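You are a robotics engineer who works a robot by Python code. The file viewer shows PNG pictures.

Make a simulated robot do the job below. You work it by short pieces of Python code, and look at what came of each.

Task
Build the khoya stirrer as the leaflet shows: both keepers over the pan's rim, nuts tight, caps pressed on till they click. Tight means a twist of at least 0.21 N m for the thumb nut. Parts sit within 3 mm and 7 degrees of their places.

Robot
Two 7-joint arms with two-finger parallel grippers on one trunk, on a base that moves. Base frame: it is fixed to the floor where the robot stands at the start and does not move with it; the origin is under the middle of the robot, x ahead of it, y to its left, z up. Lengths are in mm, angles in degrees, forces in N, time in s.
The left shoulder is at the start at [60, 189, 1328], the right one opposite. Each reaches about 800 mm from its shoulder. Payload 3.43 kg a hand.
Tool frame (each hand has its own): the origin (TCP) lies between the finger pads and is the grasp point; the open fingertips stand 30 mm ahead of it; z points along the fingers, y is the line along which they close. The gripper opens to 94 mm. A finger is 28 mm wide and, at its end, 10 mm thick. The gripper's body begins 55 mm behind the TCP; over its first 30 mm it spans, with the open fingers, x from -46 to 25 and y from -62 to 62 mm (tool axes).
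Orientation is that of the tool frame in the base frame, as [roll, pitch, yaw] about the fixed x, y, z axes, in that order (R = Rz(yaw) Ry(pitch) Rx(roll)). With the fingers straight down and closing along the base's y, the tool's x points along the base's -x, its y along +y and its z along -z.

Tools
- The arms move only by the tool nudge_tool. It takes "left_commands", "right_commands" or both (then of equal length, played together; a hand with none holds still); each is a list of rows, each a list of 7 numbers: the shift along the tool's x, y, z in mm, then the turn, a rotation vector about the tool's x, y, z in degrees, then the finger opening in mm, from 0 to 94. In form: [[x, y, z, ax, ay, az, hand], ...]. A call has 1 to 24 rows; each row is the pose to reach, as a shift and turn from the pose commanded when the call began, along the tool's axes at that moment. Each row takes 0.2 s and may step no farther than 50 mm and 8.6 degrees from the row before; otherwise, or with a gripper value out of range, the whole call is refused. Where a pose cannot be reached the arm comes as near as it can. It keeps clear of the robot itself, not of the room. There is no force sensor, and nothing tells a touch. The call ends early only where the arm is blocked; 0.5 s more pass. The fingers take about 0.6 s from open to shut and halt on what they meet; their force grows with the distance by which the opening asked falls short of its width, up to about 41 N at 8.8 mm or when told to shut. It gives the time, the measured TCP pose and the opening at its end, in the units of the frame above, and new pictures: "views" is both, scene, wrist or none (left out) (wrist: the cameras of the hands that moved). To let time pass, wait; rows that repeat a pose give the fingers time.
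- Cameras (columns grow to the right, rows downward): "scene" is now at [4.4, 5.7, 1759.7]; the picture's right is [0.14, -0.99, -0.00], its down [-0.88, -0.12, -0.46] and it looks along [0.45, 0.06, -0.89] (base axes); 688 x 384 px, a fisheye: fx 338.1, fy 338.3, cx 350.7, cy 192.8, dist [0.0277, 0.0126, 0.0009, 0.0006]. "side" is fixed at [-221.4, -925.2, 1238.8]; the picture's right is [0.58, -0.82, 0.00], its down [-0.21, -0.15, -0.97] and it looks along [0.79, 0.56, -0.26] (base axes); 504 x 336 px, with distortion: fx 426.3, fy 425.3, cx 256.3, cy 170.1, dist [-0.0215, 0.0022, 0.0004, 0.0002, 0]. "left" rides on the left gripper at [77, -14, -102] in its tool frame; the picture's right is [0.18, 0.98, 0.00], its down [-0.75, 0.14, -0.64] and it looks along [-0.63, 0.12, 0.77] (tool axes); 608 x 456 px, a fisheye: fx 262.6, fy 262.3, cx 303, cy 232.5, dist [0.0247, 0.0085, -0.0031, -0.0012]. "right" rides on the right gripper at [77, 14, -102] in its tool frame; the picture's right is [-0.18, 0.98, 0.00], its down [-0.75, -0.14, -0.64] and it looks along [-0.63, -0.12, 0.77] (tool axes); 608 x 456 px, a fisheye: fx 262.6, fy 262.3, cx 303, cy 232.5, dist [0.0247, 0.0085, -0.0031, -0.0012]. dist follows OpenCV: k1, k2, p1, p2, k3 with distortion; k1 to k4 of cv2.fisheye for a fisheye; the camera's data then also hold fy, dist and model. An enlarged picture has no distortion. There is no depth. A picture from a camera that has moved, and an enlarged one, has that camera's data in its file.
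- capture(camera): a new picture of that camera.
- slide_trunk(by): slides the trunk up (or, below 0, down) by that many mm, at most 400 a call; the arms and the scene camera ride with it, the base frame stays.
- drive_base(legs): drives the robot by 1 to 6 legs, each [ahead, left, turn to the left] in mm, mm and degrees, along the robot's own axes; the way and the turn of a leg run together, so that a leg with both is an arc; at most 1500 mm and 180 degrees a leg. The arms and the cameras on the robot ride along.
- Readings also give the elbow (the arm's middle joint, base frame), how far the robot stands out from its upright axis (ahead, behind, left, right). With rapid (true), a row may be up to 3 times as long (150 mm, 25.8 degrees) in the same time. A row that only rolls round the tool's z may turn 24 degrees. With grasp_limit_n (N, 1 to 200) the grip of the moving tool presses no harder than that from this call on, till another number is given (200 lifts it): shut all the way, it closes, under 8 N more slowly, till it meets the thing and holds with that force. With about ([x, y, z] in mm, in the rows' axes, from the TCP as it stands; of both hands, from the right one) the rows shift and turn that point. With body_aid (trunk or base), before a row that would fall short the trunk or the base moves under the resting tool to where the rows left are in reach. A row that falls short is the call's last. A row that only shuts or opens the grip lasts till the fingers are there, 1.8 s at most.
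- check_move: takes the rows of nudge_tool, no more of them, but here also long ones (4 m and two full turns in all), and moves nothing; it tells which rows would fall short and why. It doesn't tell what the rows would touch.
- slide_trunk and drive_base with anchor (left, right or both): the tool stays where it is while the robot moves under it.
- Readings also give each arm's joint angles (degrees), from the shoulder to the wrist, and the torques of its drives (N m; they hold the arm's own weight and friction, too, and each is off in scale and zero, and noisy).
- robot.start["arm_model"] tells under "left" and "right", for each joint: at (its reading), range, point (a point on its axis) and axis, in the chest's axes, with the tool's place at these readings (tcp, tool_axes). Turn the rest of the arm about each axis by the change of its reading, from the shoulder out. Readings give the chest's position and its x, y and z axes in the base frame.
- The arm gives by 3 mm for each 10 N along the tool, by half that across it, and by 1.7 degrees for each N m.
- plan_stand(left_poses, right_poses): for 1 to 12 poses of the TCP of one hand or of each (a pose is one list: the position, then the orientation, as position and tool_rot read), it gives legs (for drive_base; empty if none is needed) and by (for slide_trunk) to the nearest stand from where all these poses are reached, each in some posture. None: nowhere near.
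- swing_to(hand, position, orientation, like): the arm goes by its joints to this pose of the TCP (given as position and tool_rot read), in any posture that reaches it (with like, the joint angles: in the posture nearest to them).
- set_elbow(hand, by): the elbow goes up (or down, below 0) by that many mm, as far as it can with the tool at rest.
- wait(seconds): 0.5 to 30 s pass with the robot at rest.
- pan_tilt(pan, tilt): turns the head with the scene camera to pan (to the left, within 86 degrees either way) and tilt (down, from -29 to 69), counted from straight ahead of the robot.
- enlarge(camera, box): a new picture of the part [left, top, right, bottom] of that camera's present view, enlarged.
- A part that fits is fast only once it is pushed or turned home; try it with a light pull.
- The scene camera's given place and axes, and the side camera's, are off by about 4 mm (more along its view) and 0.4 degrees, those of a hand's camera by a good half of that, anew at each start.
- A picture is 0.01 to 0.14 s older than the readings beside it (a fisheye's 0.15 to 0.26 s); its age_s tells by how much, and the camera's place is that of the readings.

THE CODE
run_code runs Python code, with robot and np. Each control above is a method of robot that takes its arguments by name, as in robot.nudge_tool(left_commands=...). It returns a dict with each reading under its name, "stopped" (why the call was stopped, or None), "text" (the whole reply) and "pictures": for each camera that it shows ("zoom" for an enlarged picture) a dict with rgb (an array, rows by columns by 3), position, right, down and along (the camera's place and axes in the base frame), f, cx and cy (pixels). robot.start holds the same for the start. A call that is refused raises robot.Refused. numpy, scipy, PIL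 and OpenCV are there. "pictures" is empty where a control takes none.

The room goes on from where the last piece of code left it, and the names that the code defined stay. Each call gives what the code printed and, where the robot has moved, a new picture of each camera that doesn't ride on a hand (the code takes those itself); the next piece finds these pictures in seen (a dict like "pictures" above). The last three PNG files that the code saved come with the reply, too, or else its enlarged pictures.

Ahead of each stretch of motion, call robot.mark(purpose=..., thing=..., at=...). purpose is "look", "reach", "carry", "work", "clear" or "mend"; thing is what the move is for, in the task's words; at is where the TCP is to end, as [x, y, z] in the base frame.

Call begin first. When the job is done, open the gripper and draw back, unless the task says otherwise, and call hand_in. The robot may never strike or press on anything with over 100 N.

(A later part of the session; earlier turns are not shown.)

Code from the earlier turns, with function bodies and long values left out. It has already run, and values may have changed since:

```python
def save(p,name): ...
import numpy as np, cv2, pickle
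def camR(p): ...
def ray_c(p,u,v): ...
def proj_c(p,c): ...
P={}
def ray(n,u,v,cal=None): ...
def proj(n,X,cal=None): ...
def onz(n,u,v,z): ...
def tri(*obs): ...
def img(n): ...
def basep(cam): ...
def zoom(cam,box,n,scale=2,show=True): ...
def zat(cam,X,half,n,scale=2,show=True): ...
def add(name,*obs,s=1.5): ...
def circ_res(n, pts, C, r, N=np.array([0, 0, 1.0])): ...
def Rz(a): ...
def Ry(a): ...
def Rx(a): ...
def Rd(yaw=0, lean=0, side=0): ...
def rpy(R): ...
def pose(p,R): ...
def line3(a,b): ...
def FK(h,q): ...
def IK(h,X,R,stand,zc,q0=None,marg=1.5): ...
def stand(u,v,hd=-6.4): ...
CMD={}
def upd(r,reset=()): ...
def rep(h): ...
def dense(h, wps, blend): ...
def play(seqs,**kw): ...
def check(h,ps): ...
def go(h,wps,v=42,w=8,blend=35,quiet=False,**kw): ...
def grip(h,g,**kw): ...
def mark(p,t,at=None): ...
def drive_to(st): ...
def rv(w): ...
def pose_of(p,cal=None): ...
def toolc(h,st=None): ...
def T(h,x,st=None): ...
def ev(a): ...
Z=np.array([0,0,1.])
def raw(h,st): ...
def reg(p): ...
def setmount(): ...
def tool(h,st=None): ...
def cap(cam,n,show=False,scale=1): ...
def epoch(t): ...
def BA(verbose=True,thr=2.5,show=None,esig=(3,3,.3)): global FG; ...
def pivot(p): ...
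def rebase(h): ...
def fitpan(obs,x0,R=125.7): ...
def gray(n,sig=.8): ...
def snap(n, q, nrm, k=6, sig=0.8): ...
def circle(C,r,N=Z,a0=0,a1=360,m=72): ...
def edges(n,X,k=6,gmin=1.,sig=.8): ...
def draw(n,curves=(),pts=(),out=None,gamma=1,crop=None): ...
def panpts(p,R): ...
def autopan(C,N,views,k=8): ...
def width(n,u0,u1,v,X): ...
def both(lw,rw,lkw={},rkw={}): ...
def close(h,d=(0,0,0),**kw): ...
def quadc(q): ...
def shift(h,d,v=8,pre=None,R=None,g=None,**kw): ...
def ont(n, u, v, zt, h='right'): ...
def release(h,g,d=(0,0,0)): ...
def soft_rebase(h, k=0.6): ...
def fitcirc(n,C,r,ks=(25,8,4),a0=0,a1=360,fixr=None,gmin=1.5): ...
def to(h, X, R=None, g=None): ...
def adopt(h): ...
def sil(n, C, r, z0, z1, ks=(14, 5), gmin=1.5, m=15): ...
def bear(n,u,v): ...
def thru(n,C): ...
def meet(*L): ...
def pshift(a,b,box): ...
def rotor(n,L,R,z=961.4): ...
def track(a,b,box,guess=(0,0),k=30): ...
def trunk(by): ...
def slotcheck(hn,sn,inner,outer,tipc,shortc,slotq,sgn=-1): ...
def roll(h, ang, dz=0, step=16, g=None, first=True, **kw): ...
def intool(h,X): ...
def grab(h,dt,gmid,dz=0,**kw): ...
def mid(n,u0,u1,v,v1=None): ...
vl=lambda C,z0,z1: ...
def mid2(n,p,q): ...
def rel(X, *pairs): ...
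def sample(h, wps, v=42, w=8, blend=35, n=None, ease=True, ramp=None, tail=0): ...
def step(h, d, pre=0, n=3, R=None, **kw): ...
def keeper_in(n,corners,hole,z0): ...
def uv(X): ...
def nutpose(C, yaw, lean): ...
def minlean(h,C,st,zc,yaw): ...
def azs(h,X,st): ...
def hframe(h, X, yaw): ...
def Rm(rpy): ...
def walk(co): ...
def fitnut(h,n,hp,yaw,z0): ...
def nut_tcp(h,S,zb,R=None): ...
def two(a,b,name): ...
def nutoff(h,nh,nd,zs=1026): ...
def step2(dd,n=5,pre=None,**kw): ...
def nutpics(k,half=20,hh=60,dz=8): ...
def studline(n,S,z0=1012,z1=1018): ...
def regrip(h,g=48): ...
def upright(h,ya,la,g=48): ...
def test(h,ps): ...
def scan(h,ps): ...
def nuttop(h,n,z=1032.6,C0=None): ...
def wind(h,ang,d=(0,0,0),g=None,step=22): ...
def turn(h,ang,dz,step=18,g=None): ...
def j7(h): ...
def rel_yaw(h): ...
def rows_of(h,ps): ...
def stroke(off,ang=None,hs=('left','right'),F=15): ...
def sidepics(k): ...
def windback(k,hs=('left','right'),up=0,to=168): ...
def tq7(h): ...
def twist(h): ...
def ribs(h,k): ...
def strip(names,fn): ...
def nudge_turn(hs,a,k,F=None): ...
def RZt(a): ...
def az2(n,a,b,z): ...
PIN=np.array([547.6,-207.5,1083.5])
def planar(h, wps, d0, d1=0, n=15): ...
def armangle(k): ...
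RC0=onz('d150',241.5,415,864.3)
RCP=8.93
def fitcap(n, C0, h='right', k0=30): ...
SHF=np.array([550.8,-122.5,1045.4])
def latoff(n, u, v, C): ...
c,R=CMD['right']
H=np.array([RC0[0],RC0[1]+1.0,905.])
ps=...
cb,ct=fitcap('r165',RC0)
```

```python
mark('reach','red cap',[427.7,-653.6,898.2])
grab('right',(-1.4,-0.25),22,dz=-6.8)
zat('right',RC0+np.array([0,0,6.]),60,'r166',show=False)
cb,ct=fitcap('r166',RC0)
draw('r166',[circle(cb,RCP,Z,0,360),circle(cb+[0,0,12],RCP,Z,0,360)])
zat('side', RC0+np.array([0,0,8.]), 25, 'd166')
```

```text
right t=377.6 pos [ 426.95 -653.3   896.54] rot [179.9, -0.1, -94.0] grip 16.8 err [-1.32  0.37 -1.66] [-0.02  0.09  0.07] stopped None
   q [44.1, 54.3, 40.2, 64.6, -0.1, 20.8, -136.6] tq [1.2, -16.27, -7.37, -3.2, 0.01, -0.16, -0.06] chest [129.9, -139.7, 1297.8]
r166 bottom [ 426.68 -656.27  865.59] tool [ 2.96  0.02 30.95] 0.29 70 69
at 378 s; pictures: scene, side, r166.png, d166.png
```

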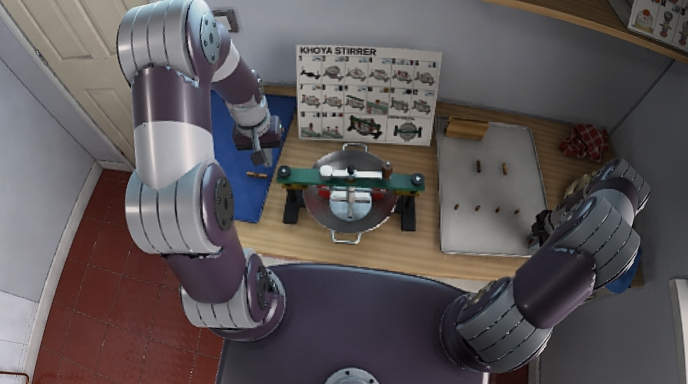

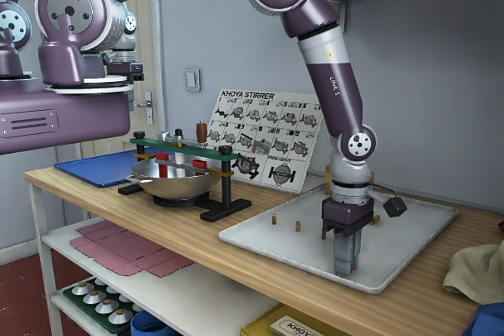

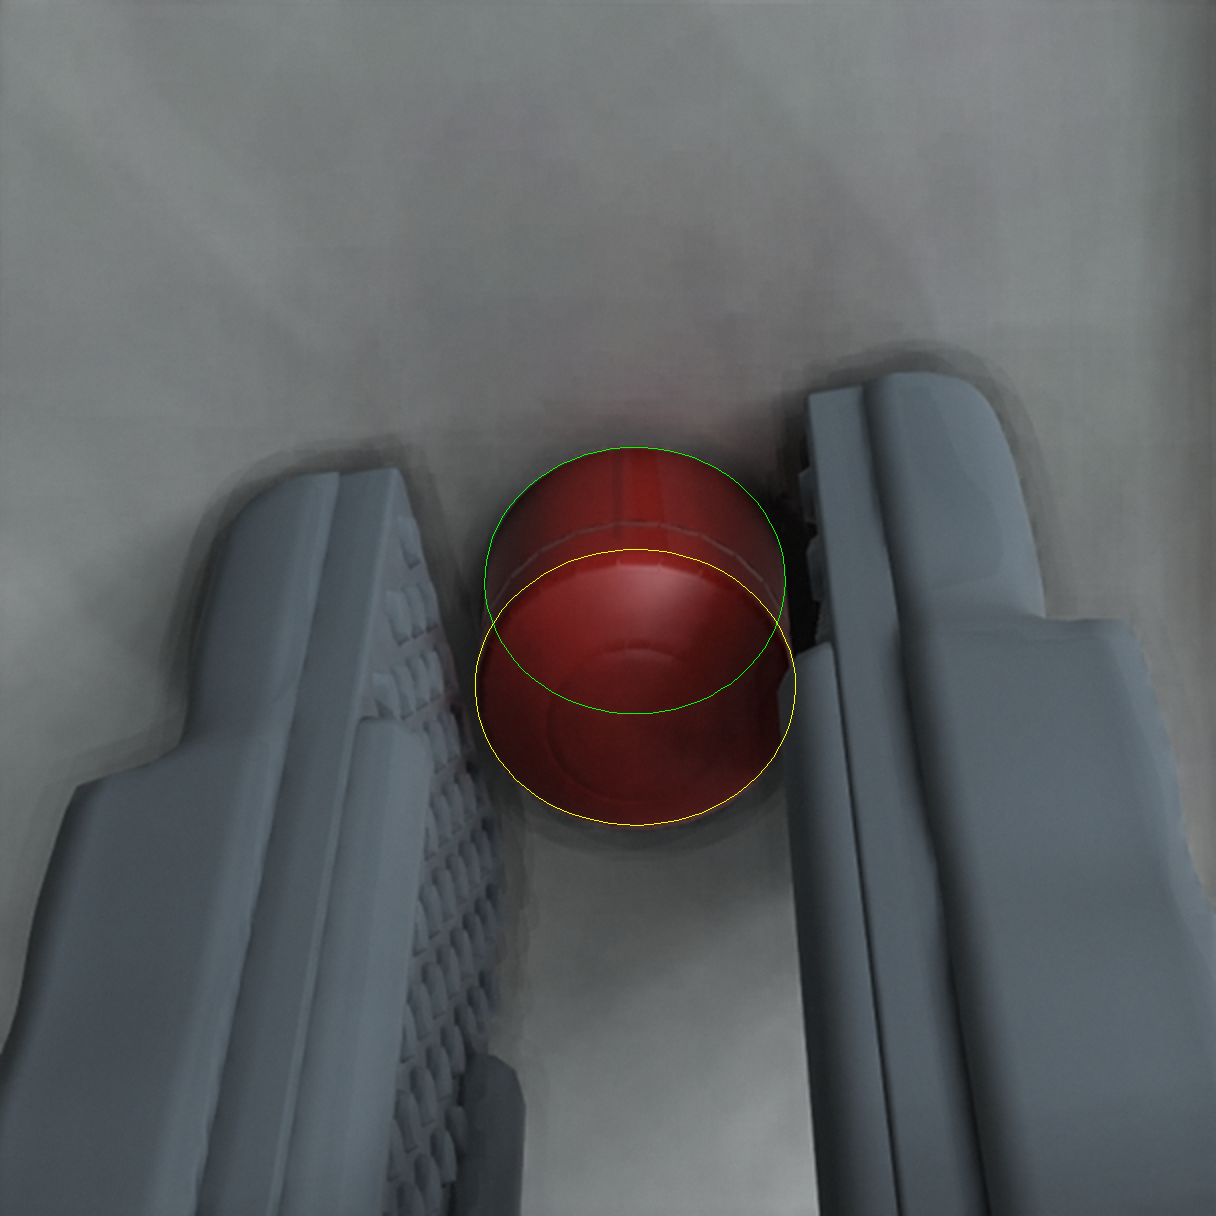

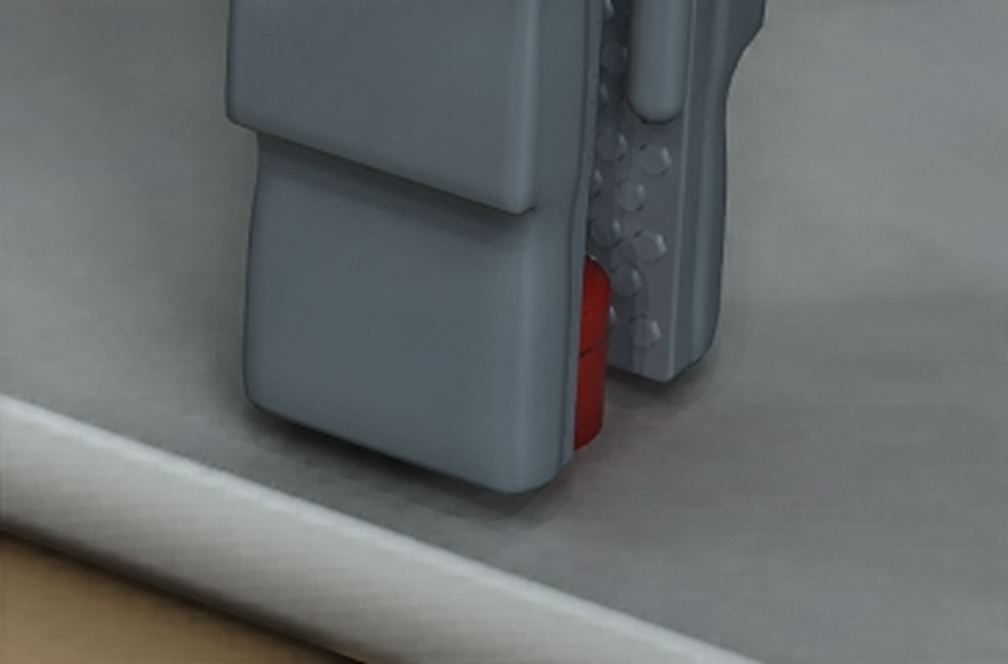

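```python
print(PIN)
zat('side', PIN+np.array([0,0,-5.]), 14, 'd167')
CW=np.array([553,-62,1037.])
b=basep('left'); u,v=proj(b,CW)/P[b]['scale']; print(u,v)
zoom('left',[u-45,v-45,u+45,v+45],'l167',2,True)
zat('scene', np.array([550,-122,960.]), 42, 's167')
print(proj('d167',PIN), proj('l167',CW), proj('s167',PIN), proj('s167',CW))
```

```text
[ 547.6 -207.5 1083.5]
139.9421006862652 136.2691183577239
[507.74 265.41] [724.45 701.91] [1260.37  329.06] [308.53 441.52]
at 378 s; pictures: d167.png, l167.png, s167.png
```

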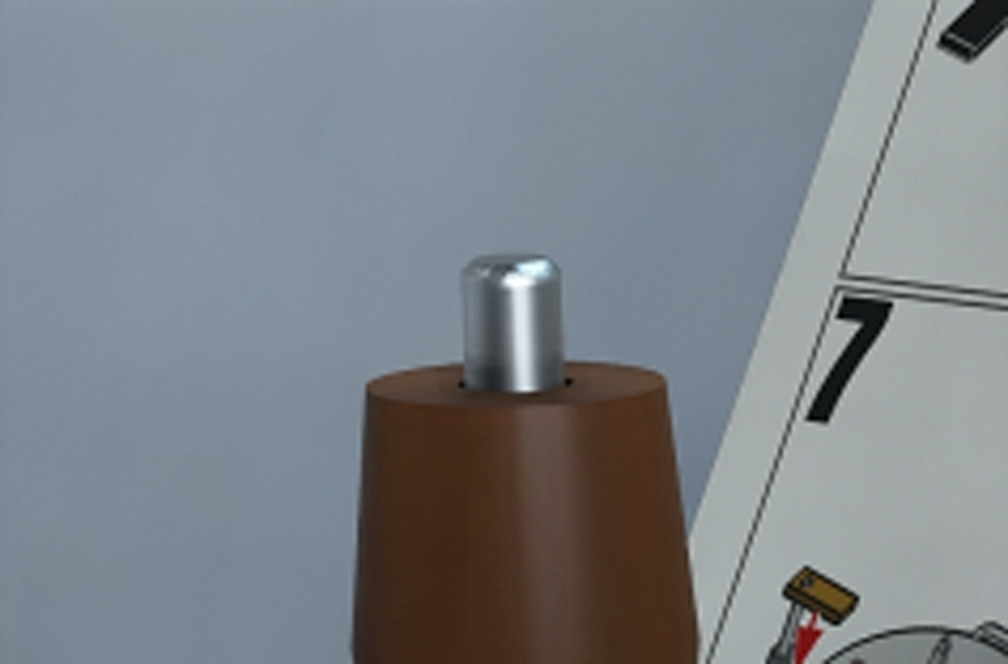

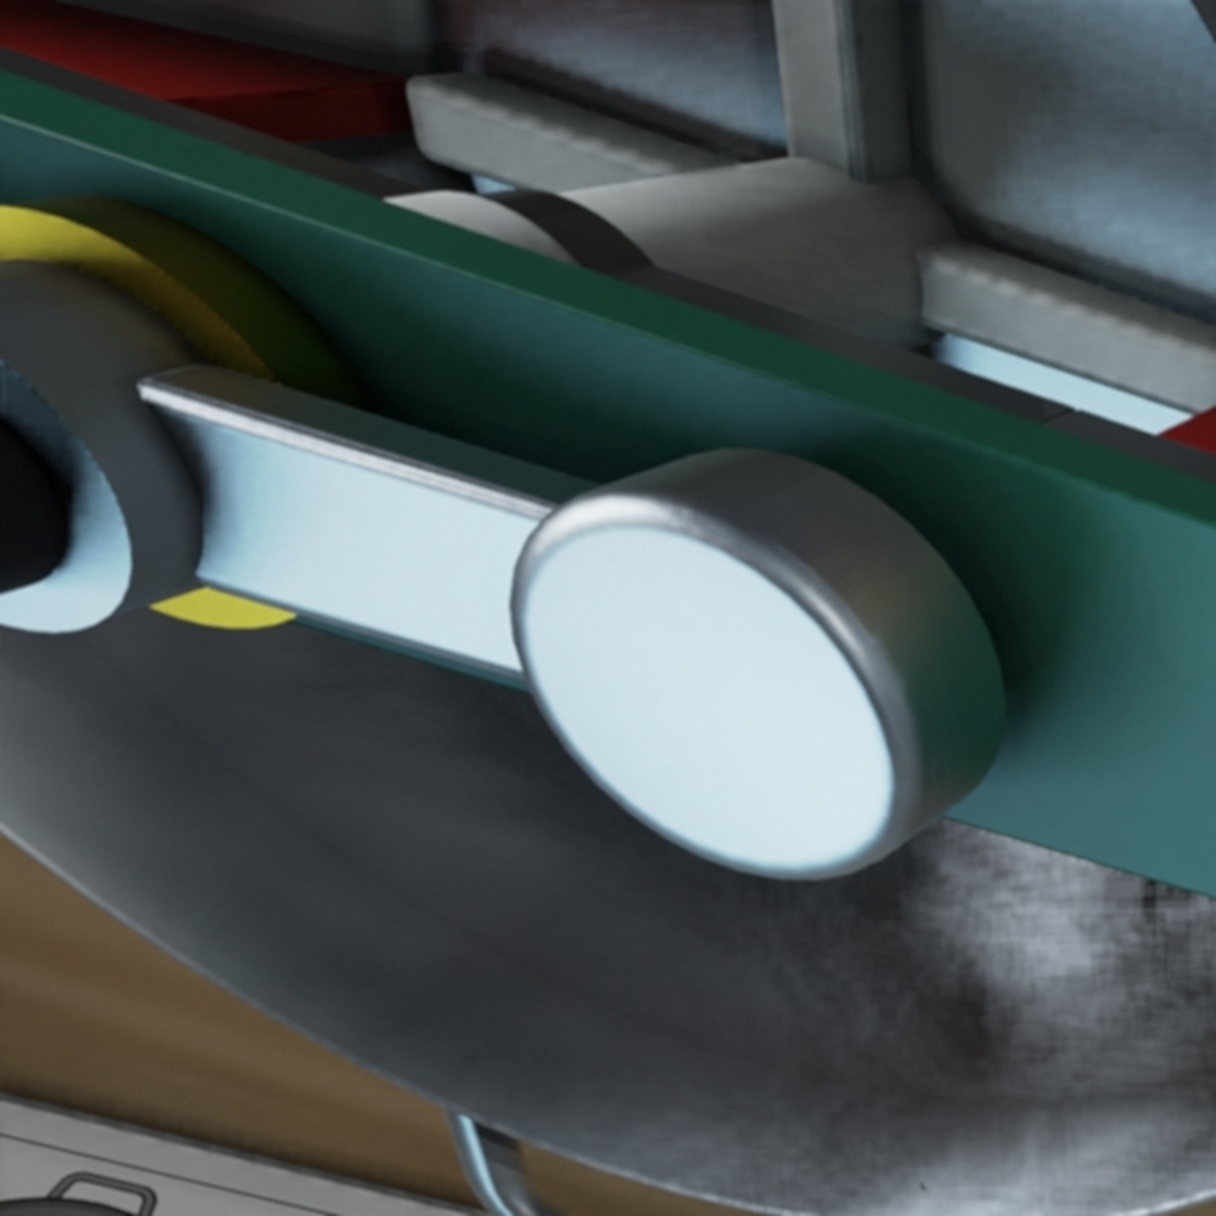

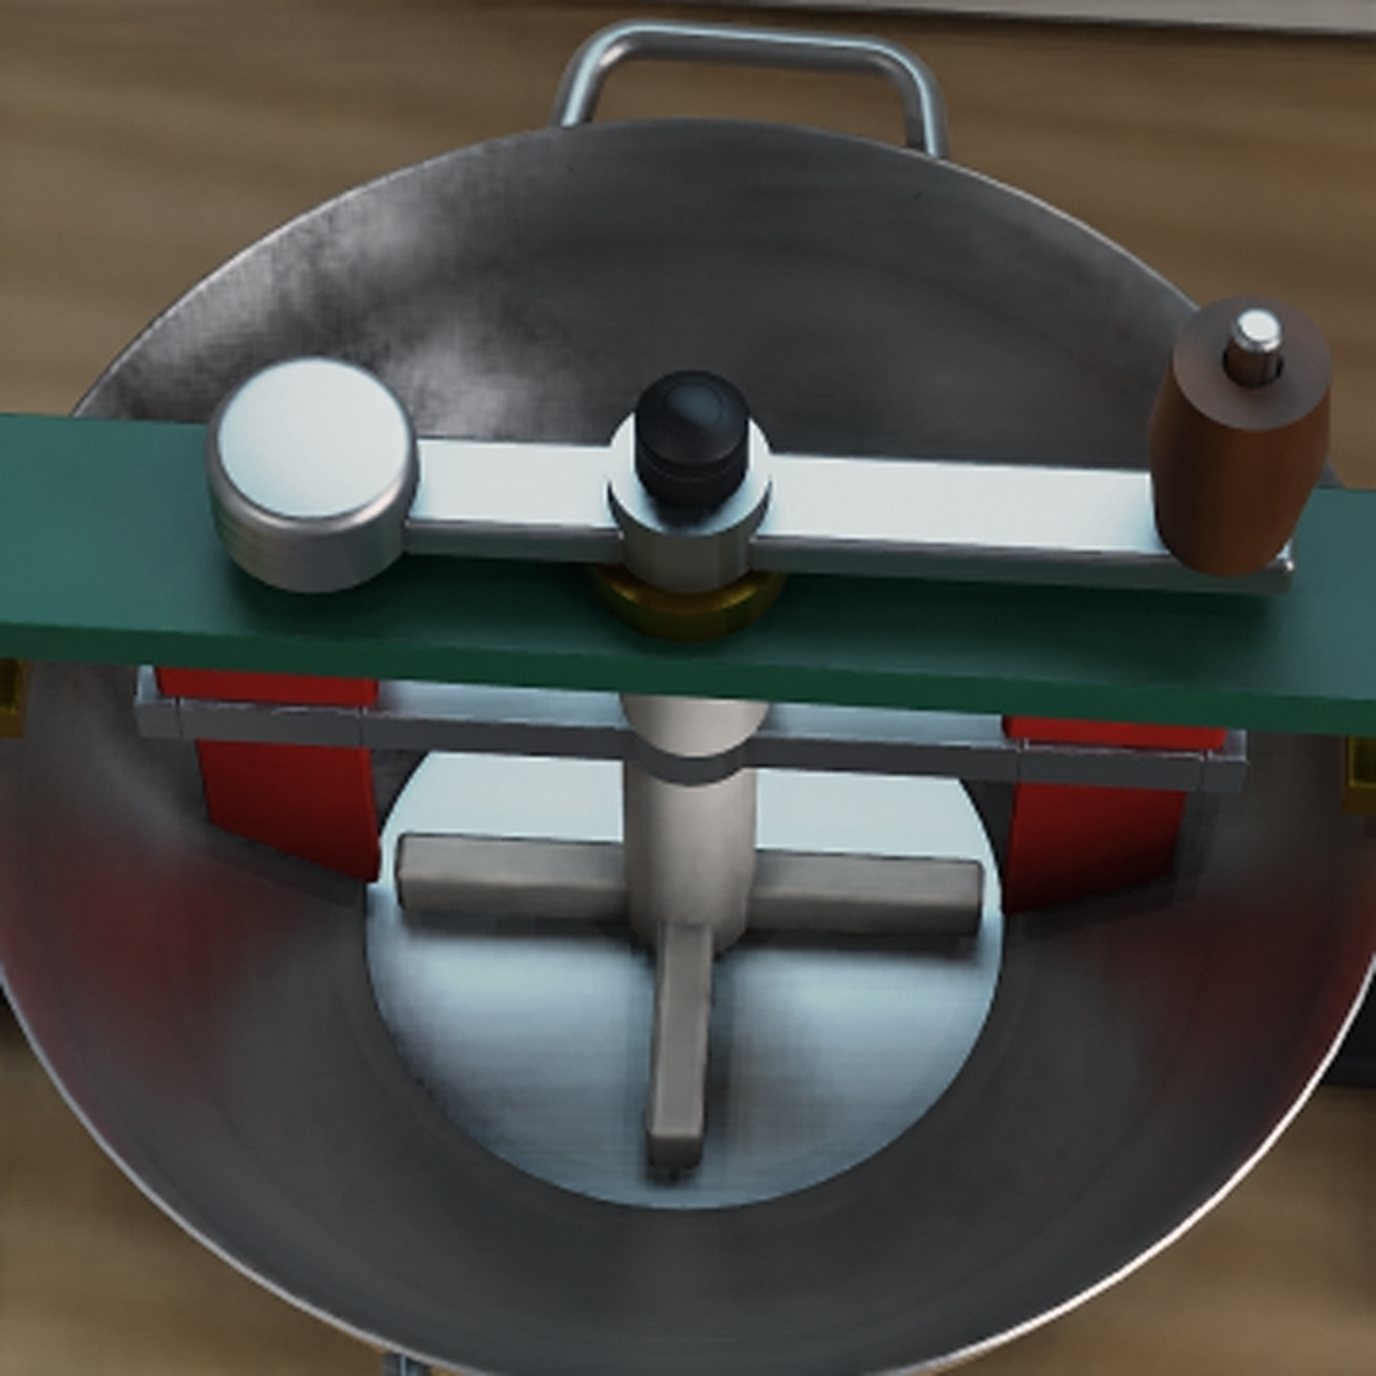

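```python
CWl=onz('l167',707,698,1037); print(CWl, tri(('l167',707,698),('s167',316,437)))
print(tri(('d167',511,262),('s167',1258,328)))
cr,Rr=CMD['right']; cl,Rl=CMD['left']; print(cr,cl)
HR=np.array([547.8,-204.9,1121.5]); HL=np.array([CWl[0],CWl[1],1074.])
psR=sample('right',[(cr+[0,0,85],Rd(86),0),(np.array([520,-330,1150.]),Rd(94),0),(HR+[0,0,32],Rd(97),0),(HR,Rd(97),0)],blend=22,tail=1)
psL=sample('left',[(HL+[0,0,36],Rd(-2),0),(HL,Rd(-2),0)],v=20,blend=22,tail=1)
print(len(psR),len(psL))
N=len(psR); psL=[(cl,Rl,0)]*(N-len(psL))+psL
print(np.c_[np.array([p[0] for p in psR]),np.array([p[0] for p in psL])].round(0))
k=int(np.ceil(N/24))
r=robot.check_move(right_commands=rows_of('right',psR[::-1][::k][::-1]),left_commands=rows_of('left',psL[::-1][::k][::-1])); print(r['text'])
```

```text
[ 553.07  -63.46 1037.  ] (array([ 553.07,  -63.17, 1037.71]), array([0.31, 0.31]))
(array([ 547.93, -207.29, 1083.6 ]), array([0.23, 0.23]))
[ 428.27 -653.68  898.2 ] [ 545.   70. 1115.]
20 13
[[ 428. -654.  908.  545.   70. 1115.]
 [ 428. -654.  934.  545.   70. 1115.]
 [ 429. -652.  974.  545.   70. 1115.]
 [ 437. -623.  999.  545.   70. 1115.]
 [ 447. -588. 1017.  545.   70. 1115.]
 [ 457. -553. 1035.  545.   70. 1115.]
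 [ 467. -519. 1053.  545.   70. 1115.]
 [ 476. -485. 1070.  545.   65. 1115.]
 [ 486. -450. 1088.  546.   52. 1114.]
 [ 496. -415. 1106.  547.   32. 1114.]
 [ 506. -381. 1124.  548.   12. 1113.]
 [ 515. -346. 1142.  550.   -8. 1112.]
 [ 525. -309. 1151.  551.  -27. 1111.]
 [ 533. -270. 1152.  552.  -47. 1111.]
 [ 542. -231. 1153.  553.  -62. 1100.]
 [ 547. -206. 1146.  553.  -63. 1086.]
 [ 548. -205. 1130.  553.  -63. 1078.]
 [ 548. -205. 1123.  553.  -63. 1075.]
 [ 548. -205. 1122.  553.  -63. 1074.]
 [ 548. -205. 1122.  553.  -63. 1074.]]
every row is in reach
at 378 s; pictures: scene, side
```

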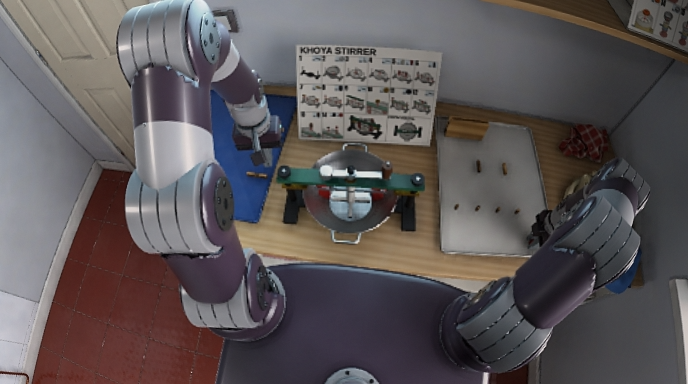

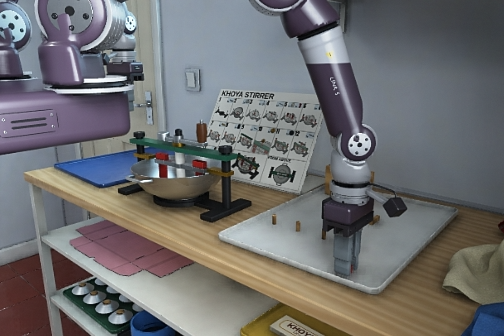

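```python
mark('carry','red cap',list(HR))
play({'right':psR,'left':psL}); rep('right'); rep('left')
zat('side', np.array([550,-135,1070.]), 48, 'd168w',show=False)
zat('side', PIN+np.array([0,0,0.]), 14, 'd168')
zat('right', PIN+np.array([0,0,3.]), 50, 'r168')
b=basep('left'); u,v=proj(b,PIN)/P[b]['scale']; print(u,v)
zoom('left',[max(0,u-25),v-25,max(0,u-25)+50,v+25],'l168',2,True)
```

```text
right t=382.5 pos [ 548.1  -204.61 1120.44] rot [-179.8, -0.2, -83.0] grip 16.6 err [ 0.3   0.29 -1.06] [-0.35 -0.19  0.23] stopped None
   q [-25.4, 19.7, 35.2, 85.8, -0.4, 39.1, -78.0] tq [1.31, -14.14, -8.46, -4.37, -0.03, -0.12, -0.03] chest [129.8, -137.8, 1301.5]
left t=382.5 pos [ 551.94  -64.09 1074.2 ] rot [-179.8, -0.1, 178.3] grip 0.1 err [-1.14 -0.63  0.2 ] [-0.25  0.18  0.21] stopped None
   q [-10.4, 27.7, 23.5, 105.5, 0.5, 23.2, 14.9] tq [-0.14, -8.88, -9.12, -3.16, -0.08, 0.03, 0.13] chest [129.8, -137.8, 1301.5]
53.933655647516616 199.6857981121309
at 383 s; pictures: scene, side, d168.png, r168.png, l168.png
```

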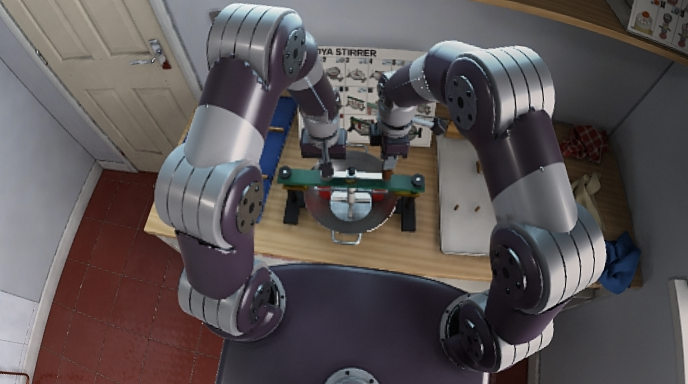

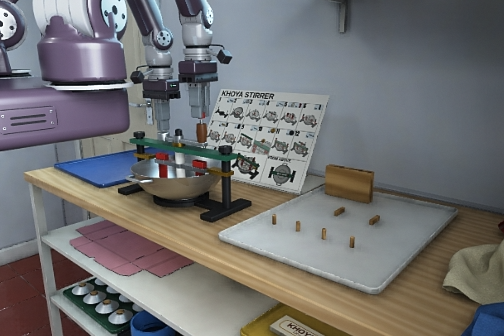

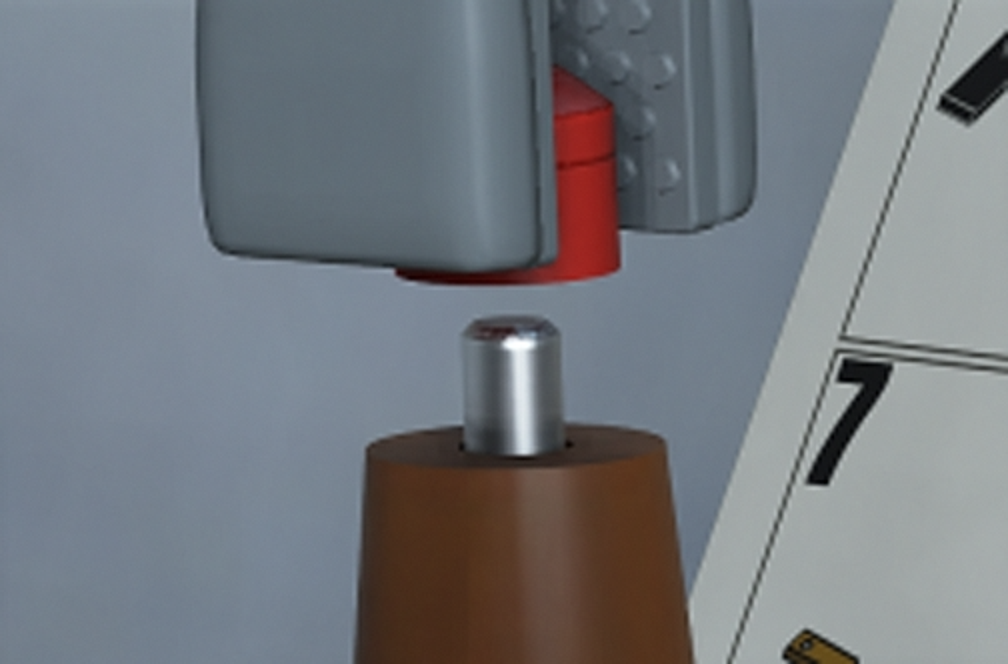

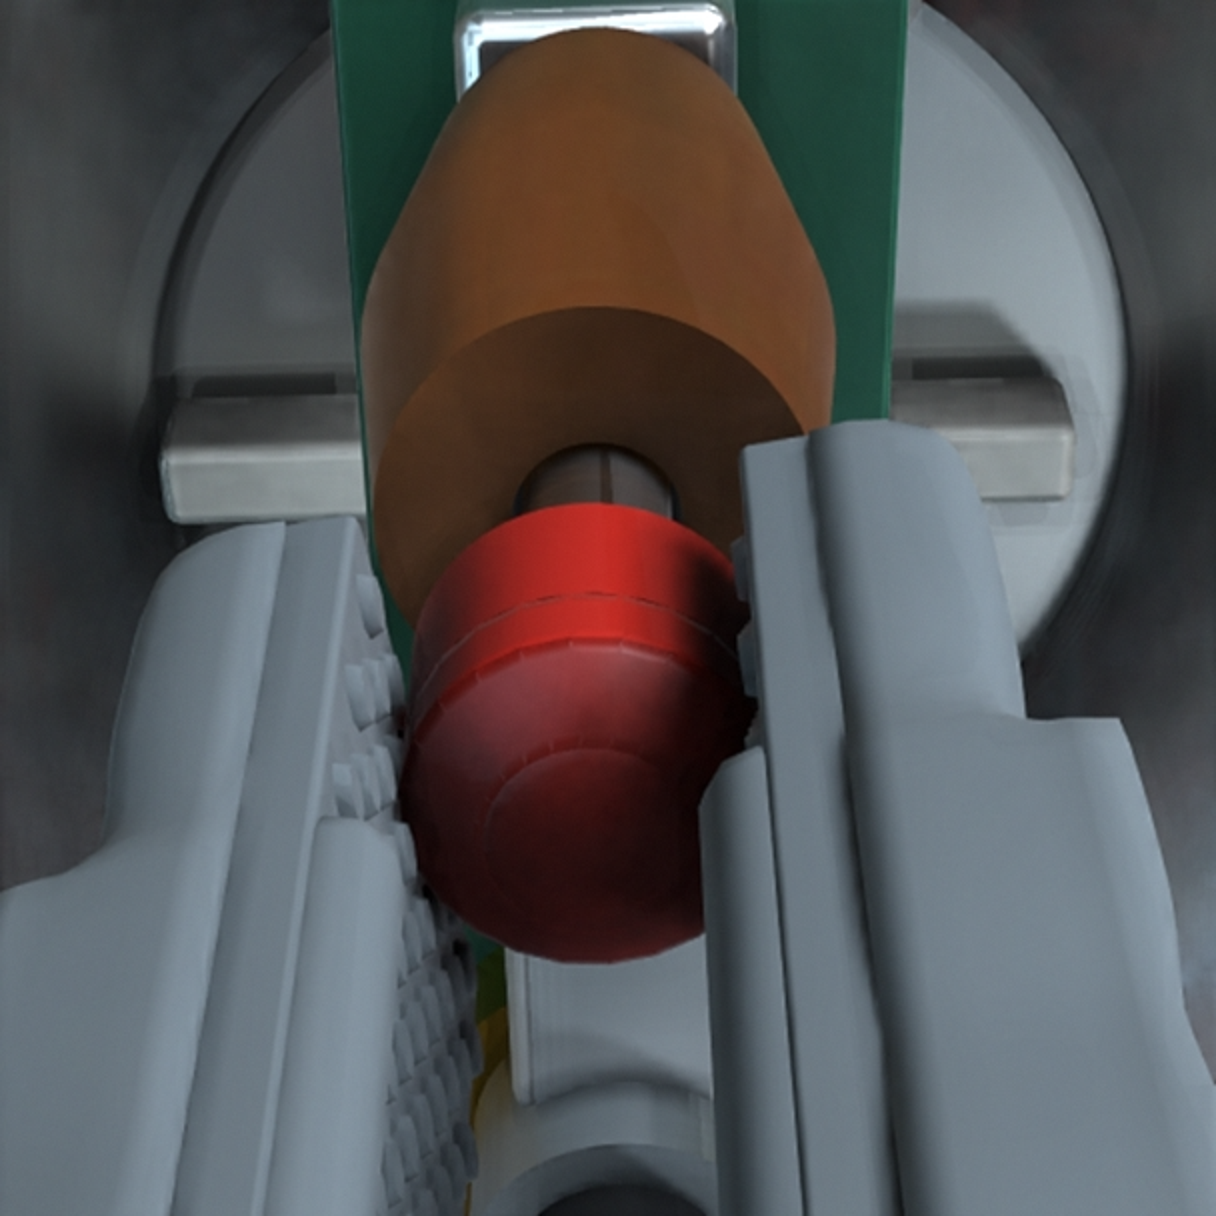

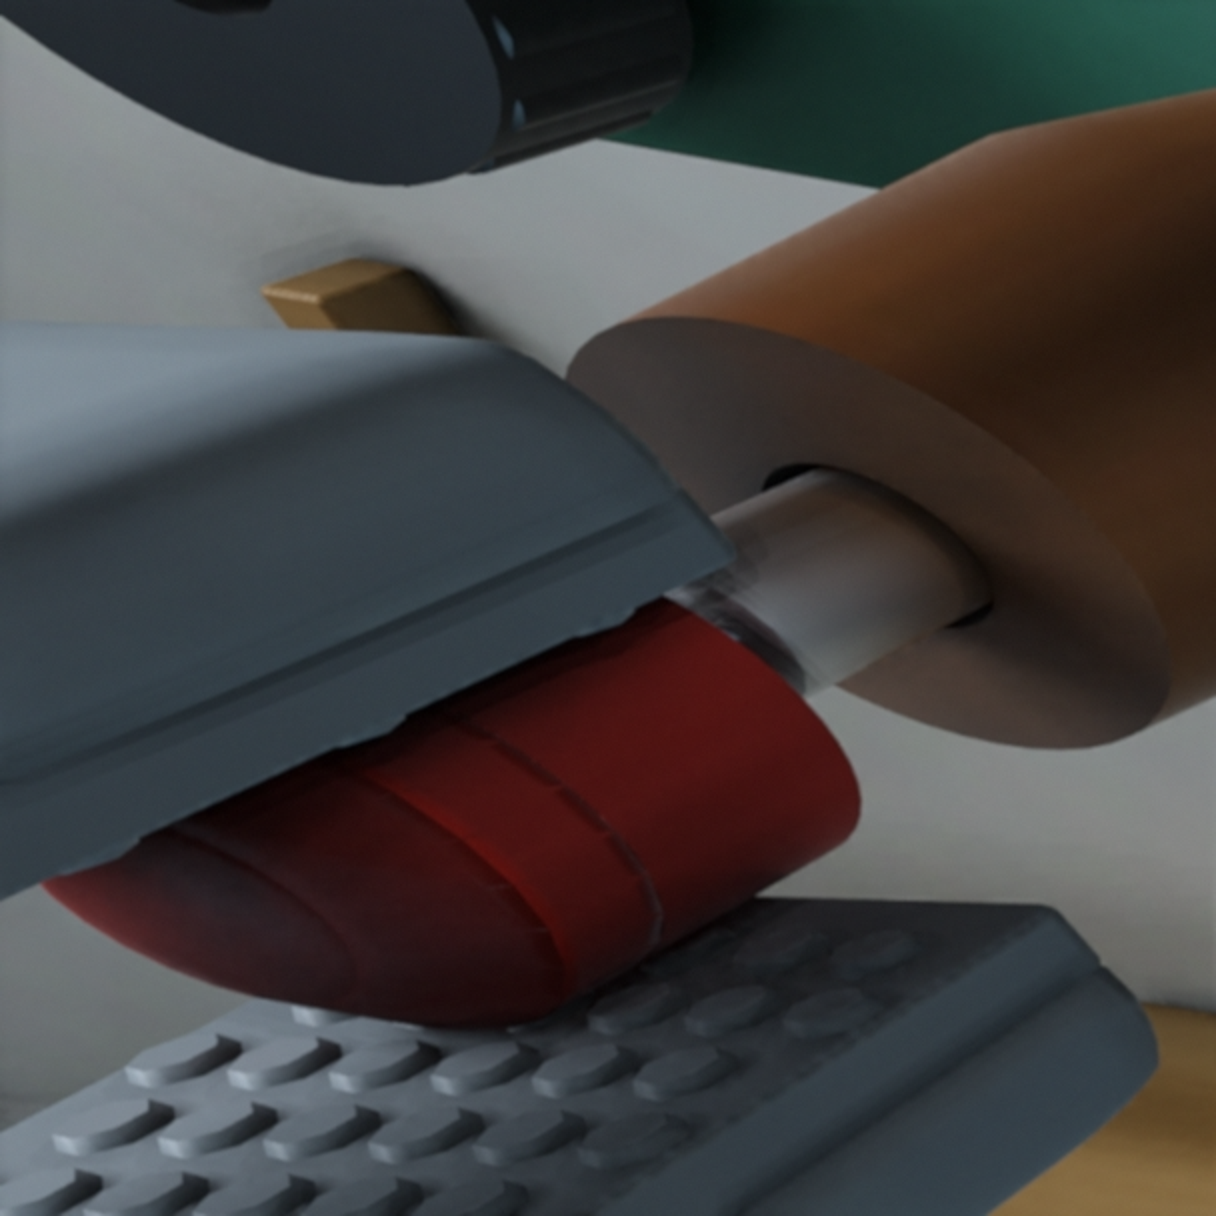

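```python
cb,ct=fitcap('r168',T('right',(2,0,32.5)))
L={}
for lab,p in (('pinU',(730,510)),('pinU',(790,479)),('pinL',(840,682)),('pinL',(940,630)),('capL',(770,888)),('capL',(835,846)),('capL',(620,974))):
    d,nn=latoff('l168',*p,PIN); L.setdefault(lab,[]).append(d); print(lab,round(d,2),nn)
pc=(np.mean(L['pinU'])+np.mean(L['pinL']))/2; cc=np.mean(L['capL'])+RCP
print('left view: needed along',nn,cc-pc)
x=rel(PIN,(bear('d168',508,270),bear('d168',511.5,345)),(thru('r168',cb),bear('r168',601,490)))
zat('side', CWl+np.array([0,0,2.]), 14, 'd169')
zat('left', CWl+np.array([0,0,2.]), 70, 'l169')
```

```text
r168 bottom [ 548.42 -208.2  1090.74] tool [ 3.41  0.2  29.72] 0.48 70 61
pinU 4.03 [0.88 0.47]
pinU 4.17 [0.88 0.47]
pinL -3.93 [0.86 0.52]
pinL -3.94 [0.86 0.52]
capL -9.66 [0.84 0.55]
capL -9.51 [0.84 0.55]
capL -9.62 [0.84 0.55]
left view: needed along [0.84 0.55] -0.7500262526622725
offsets [-0.04  0.46] -> shift [-0.49 -0.51] res [ 0. -0.]
at 383 s; pictures: d169.png, l169.png
```

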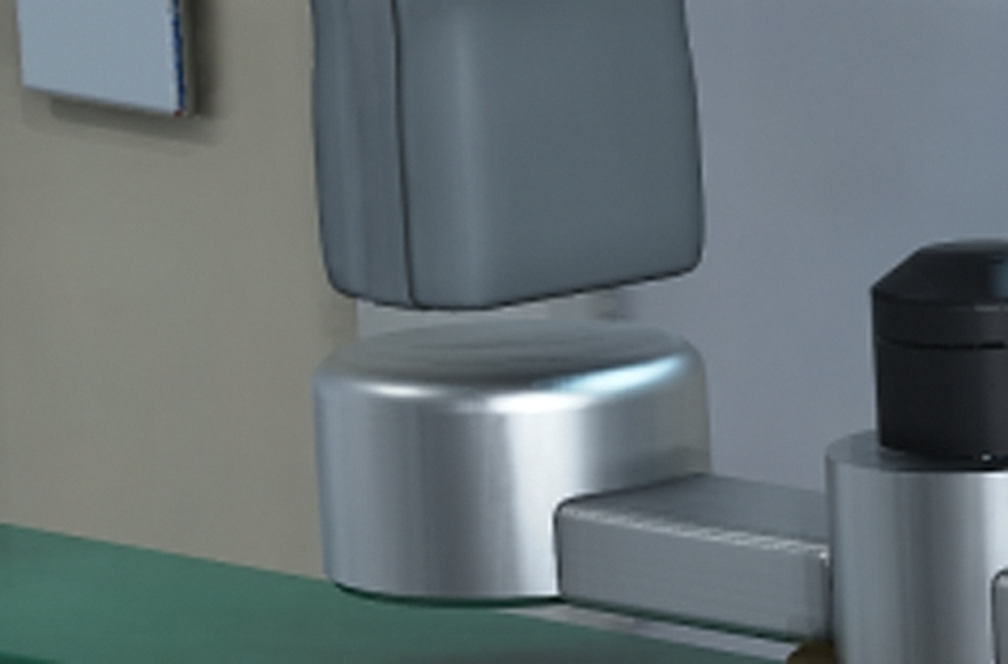

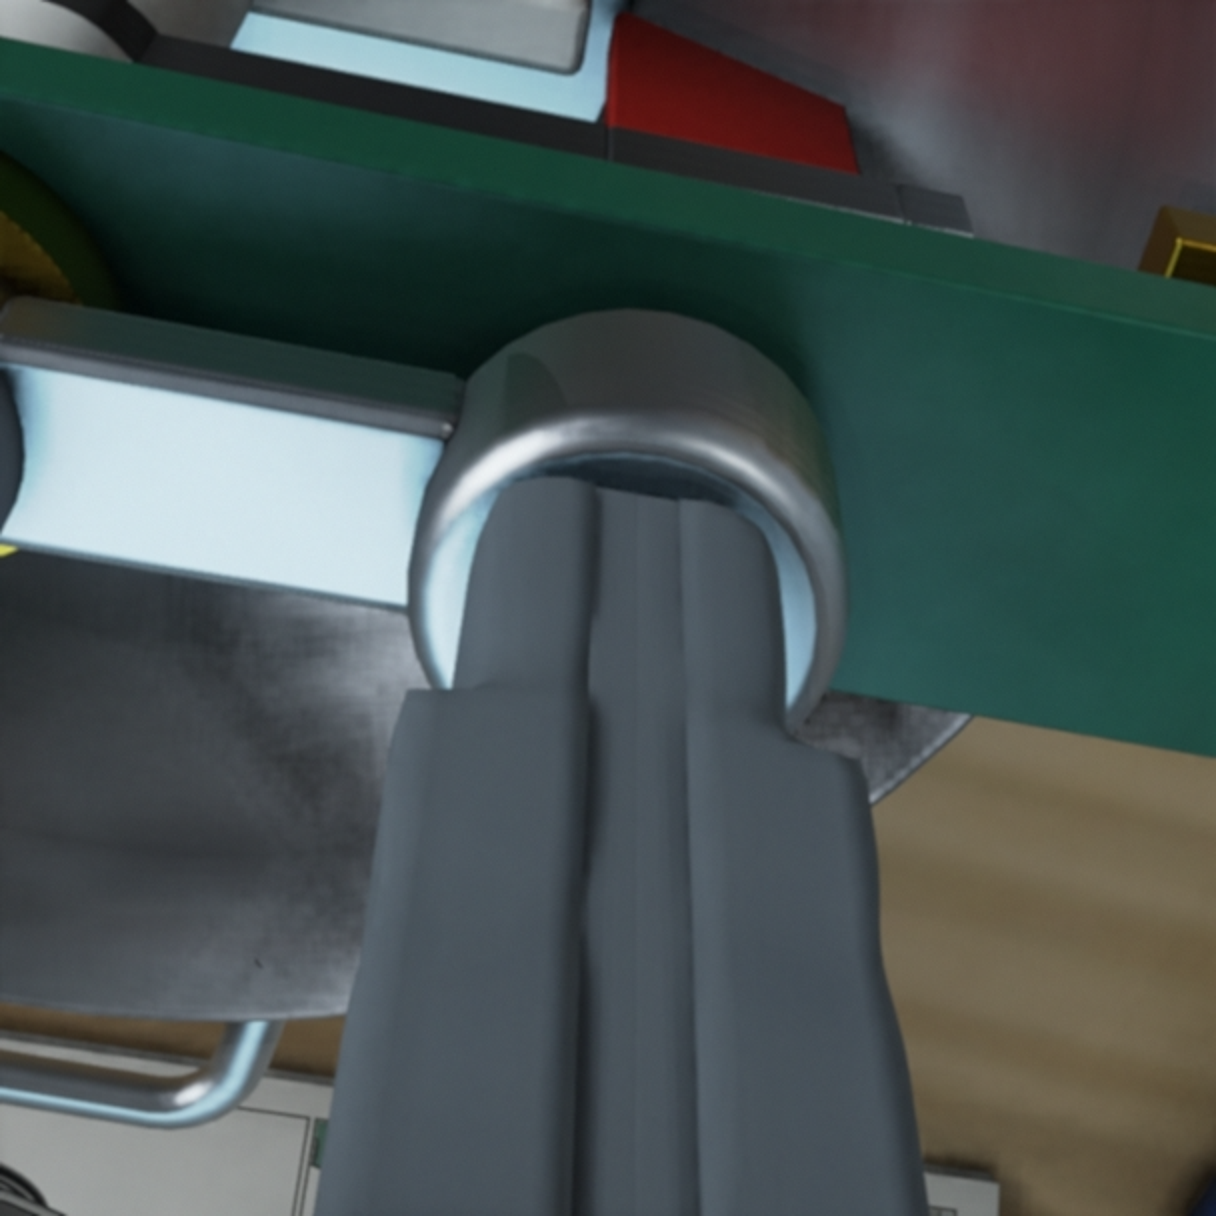

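```python
mark('carry','red cap',[547.5,-205.2,1114.3])
step2({'right':[-0.3,-0.3,-7.2],'left':[0,0,-5.2]},n=5,pre=-1)
zat('side', PIN+np.array([0,0,0.]), 14, 'd170')
zat('right', PIN+np.array([0,0,3.]), 50, 'r170')
zat('side', CWl+np.array([0,0,2.]), 14, 'e170')
```

```text
right t=383.8 pos [ 548.39 -205.48 1113.79] rot [-179.8, -0.2, -83.0] grip 16.6 err [ 0.89 -0.28 -0.51] [-0.16 -0.21  0.12] stopped None
   q [-25.2, 20.3, 35.7, 85.7, -0.4, 38.0, -78.2] tq [1.57, -13.27, -8.41, -4.12, -0.14, -0.18, -0.03] chest [129.8, -137.7, 1301.5]
left t=383.8 pos [ 554.13  -64.13 1069.68] rot [-179.8, -0.1, 178.3] grip 0.1 err [ 1.06 -0.67  0.88] [-0.21  0.13  0.2 ] stopped None
   q [-10.3, 28.3, 23.7, 105.2, 0.5, 22.8, 14.8] tq [0.06, -8.86, -9.15, -3.43, -0.02, 0.05, 0.1] chest [129.8, -137.7, 1301.5]
at 384 s; pictures: scene, side, d170.png, r170.png, e170.png
```

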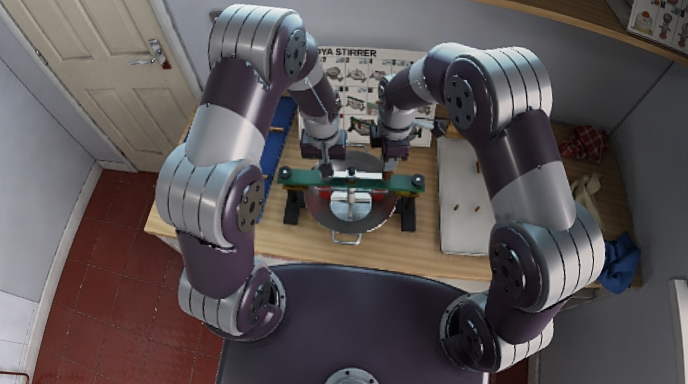

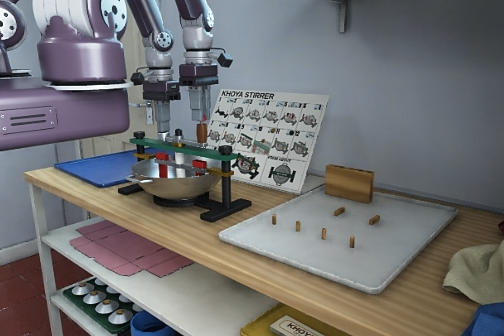

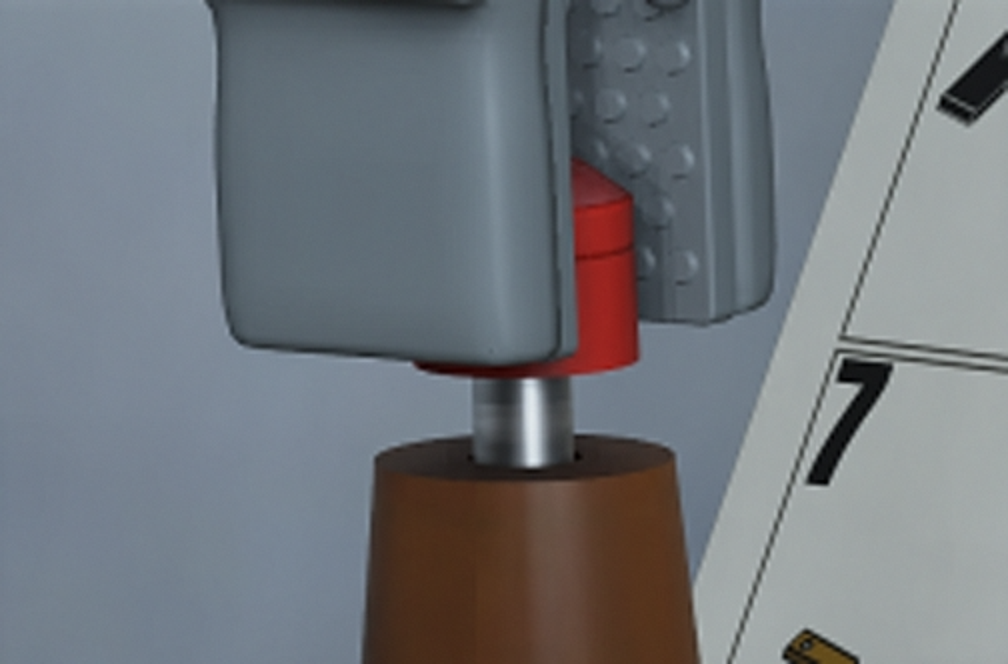

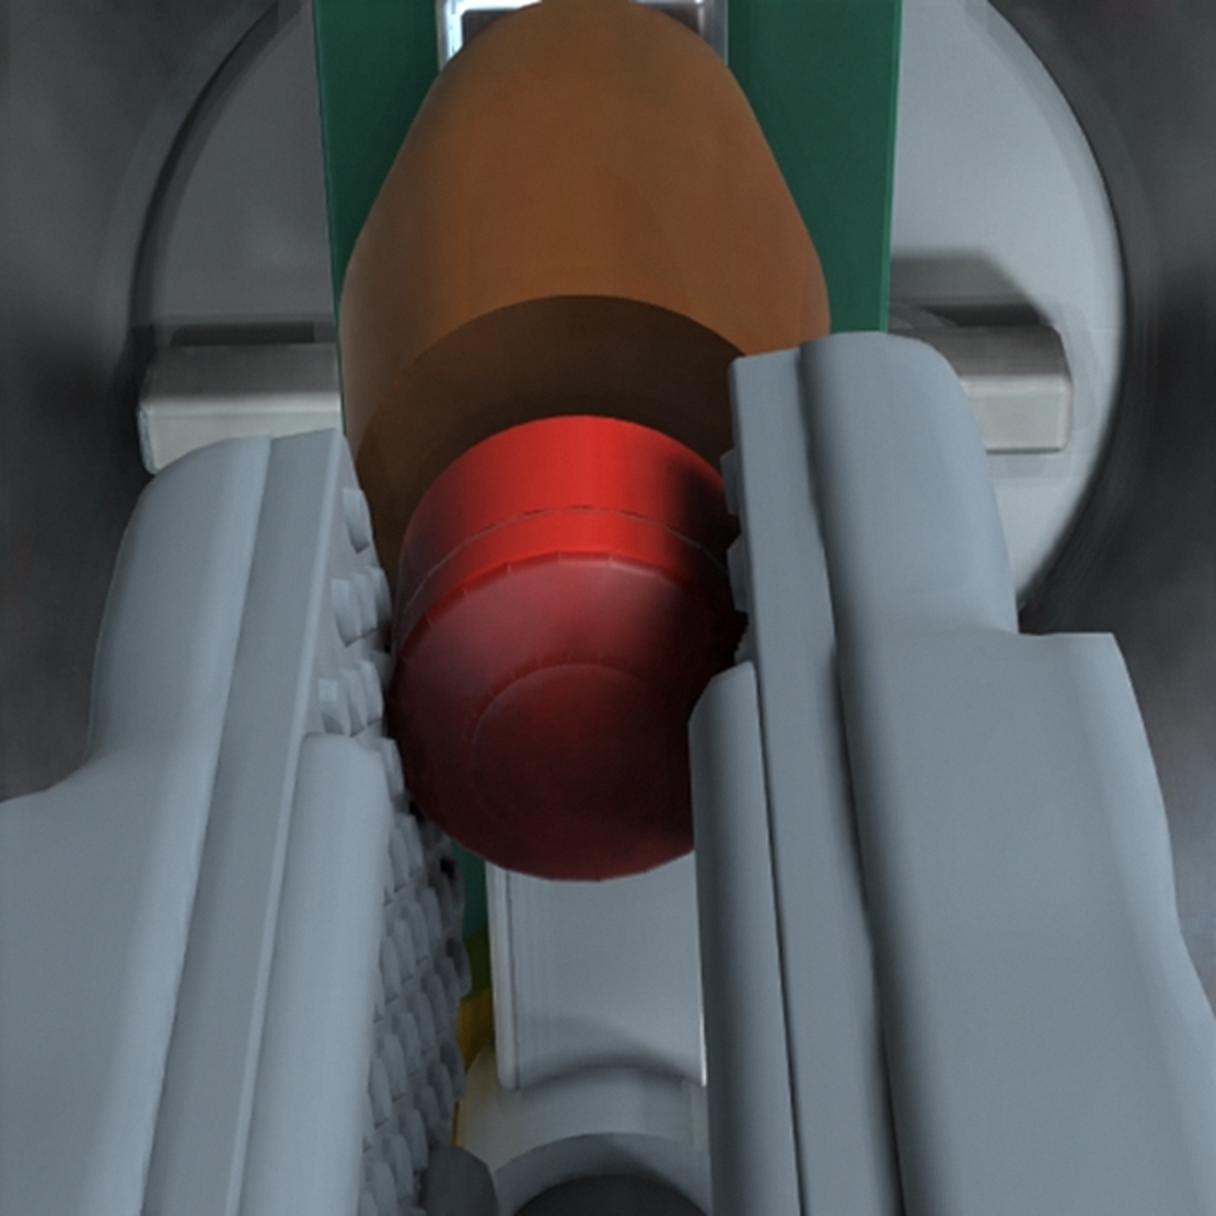

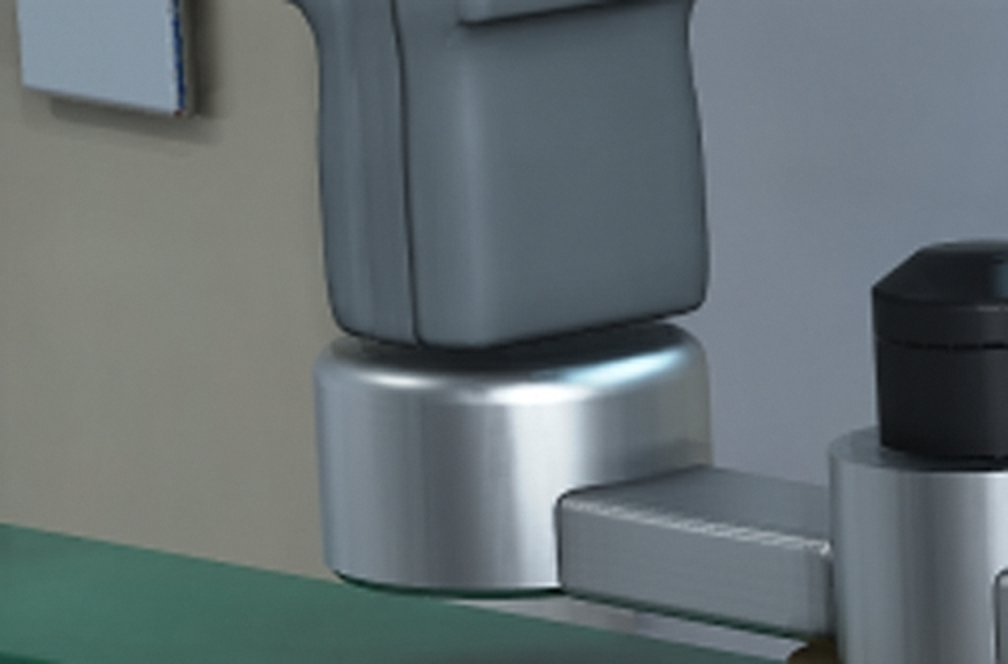

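```python
mark('work','red cap',[547.3,-204.4,1109.8])
step2({'right':[-0.25,0.8,-4.6],'left':[0,0,-4.2]},n=4,pre=-0.5)
zat('side', PIN+np.array([0,0,0.]), 14, 'd171')
zat('side', CWl+np.array([0,0,2.]), 14, 'e171')
```

```text
right t=384.9 pos [ 546.68 -204.98 1110.51] rot [-179.8, -0.2, -82.9] grip 16.6 err [-0.57 -0.58  0.81] [-0.22 -0.21  0.2 ] stopped None
   q [-25.5, 20.8, 36.0, 85.6, -0.5, 37.4, -77.9] tq [1.41, -12.36, -7.63, -3.77, -0.03, -0.07, -0.08] chest [129.7, -138.1, 1302.0]
left t=384.9 pos [ 553.98  -65.2  1067.05] rot [-179.6, 0.1, 178.3] grip 0.1 err [ 0.91 -1.74  2.45] [-0.29 -0.01  0.18] stopped None
   q [-10.3, 28.6, 23.9, 104.9, 0.7, 22.3, 14.7] tq [-0.72, -7.01, -6.39, -1.61, -0.11, 0.27, 0.08] chest [129.7, -138.1, 1302.0]
at 385 s; pictures: scene, side, d171.png, e171.png
```

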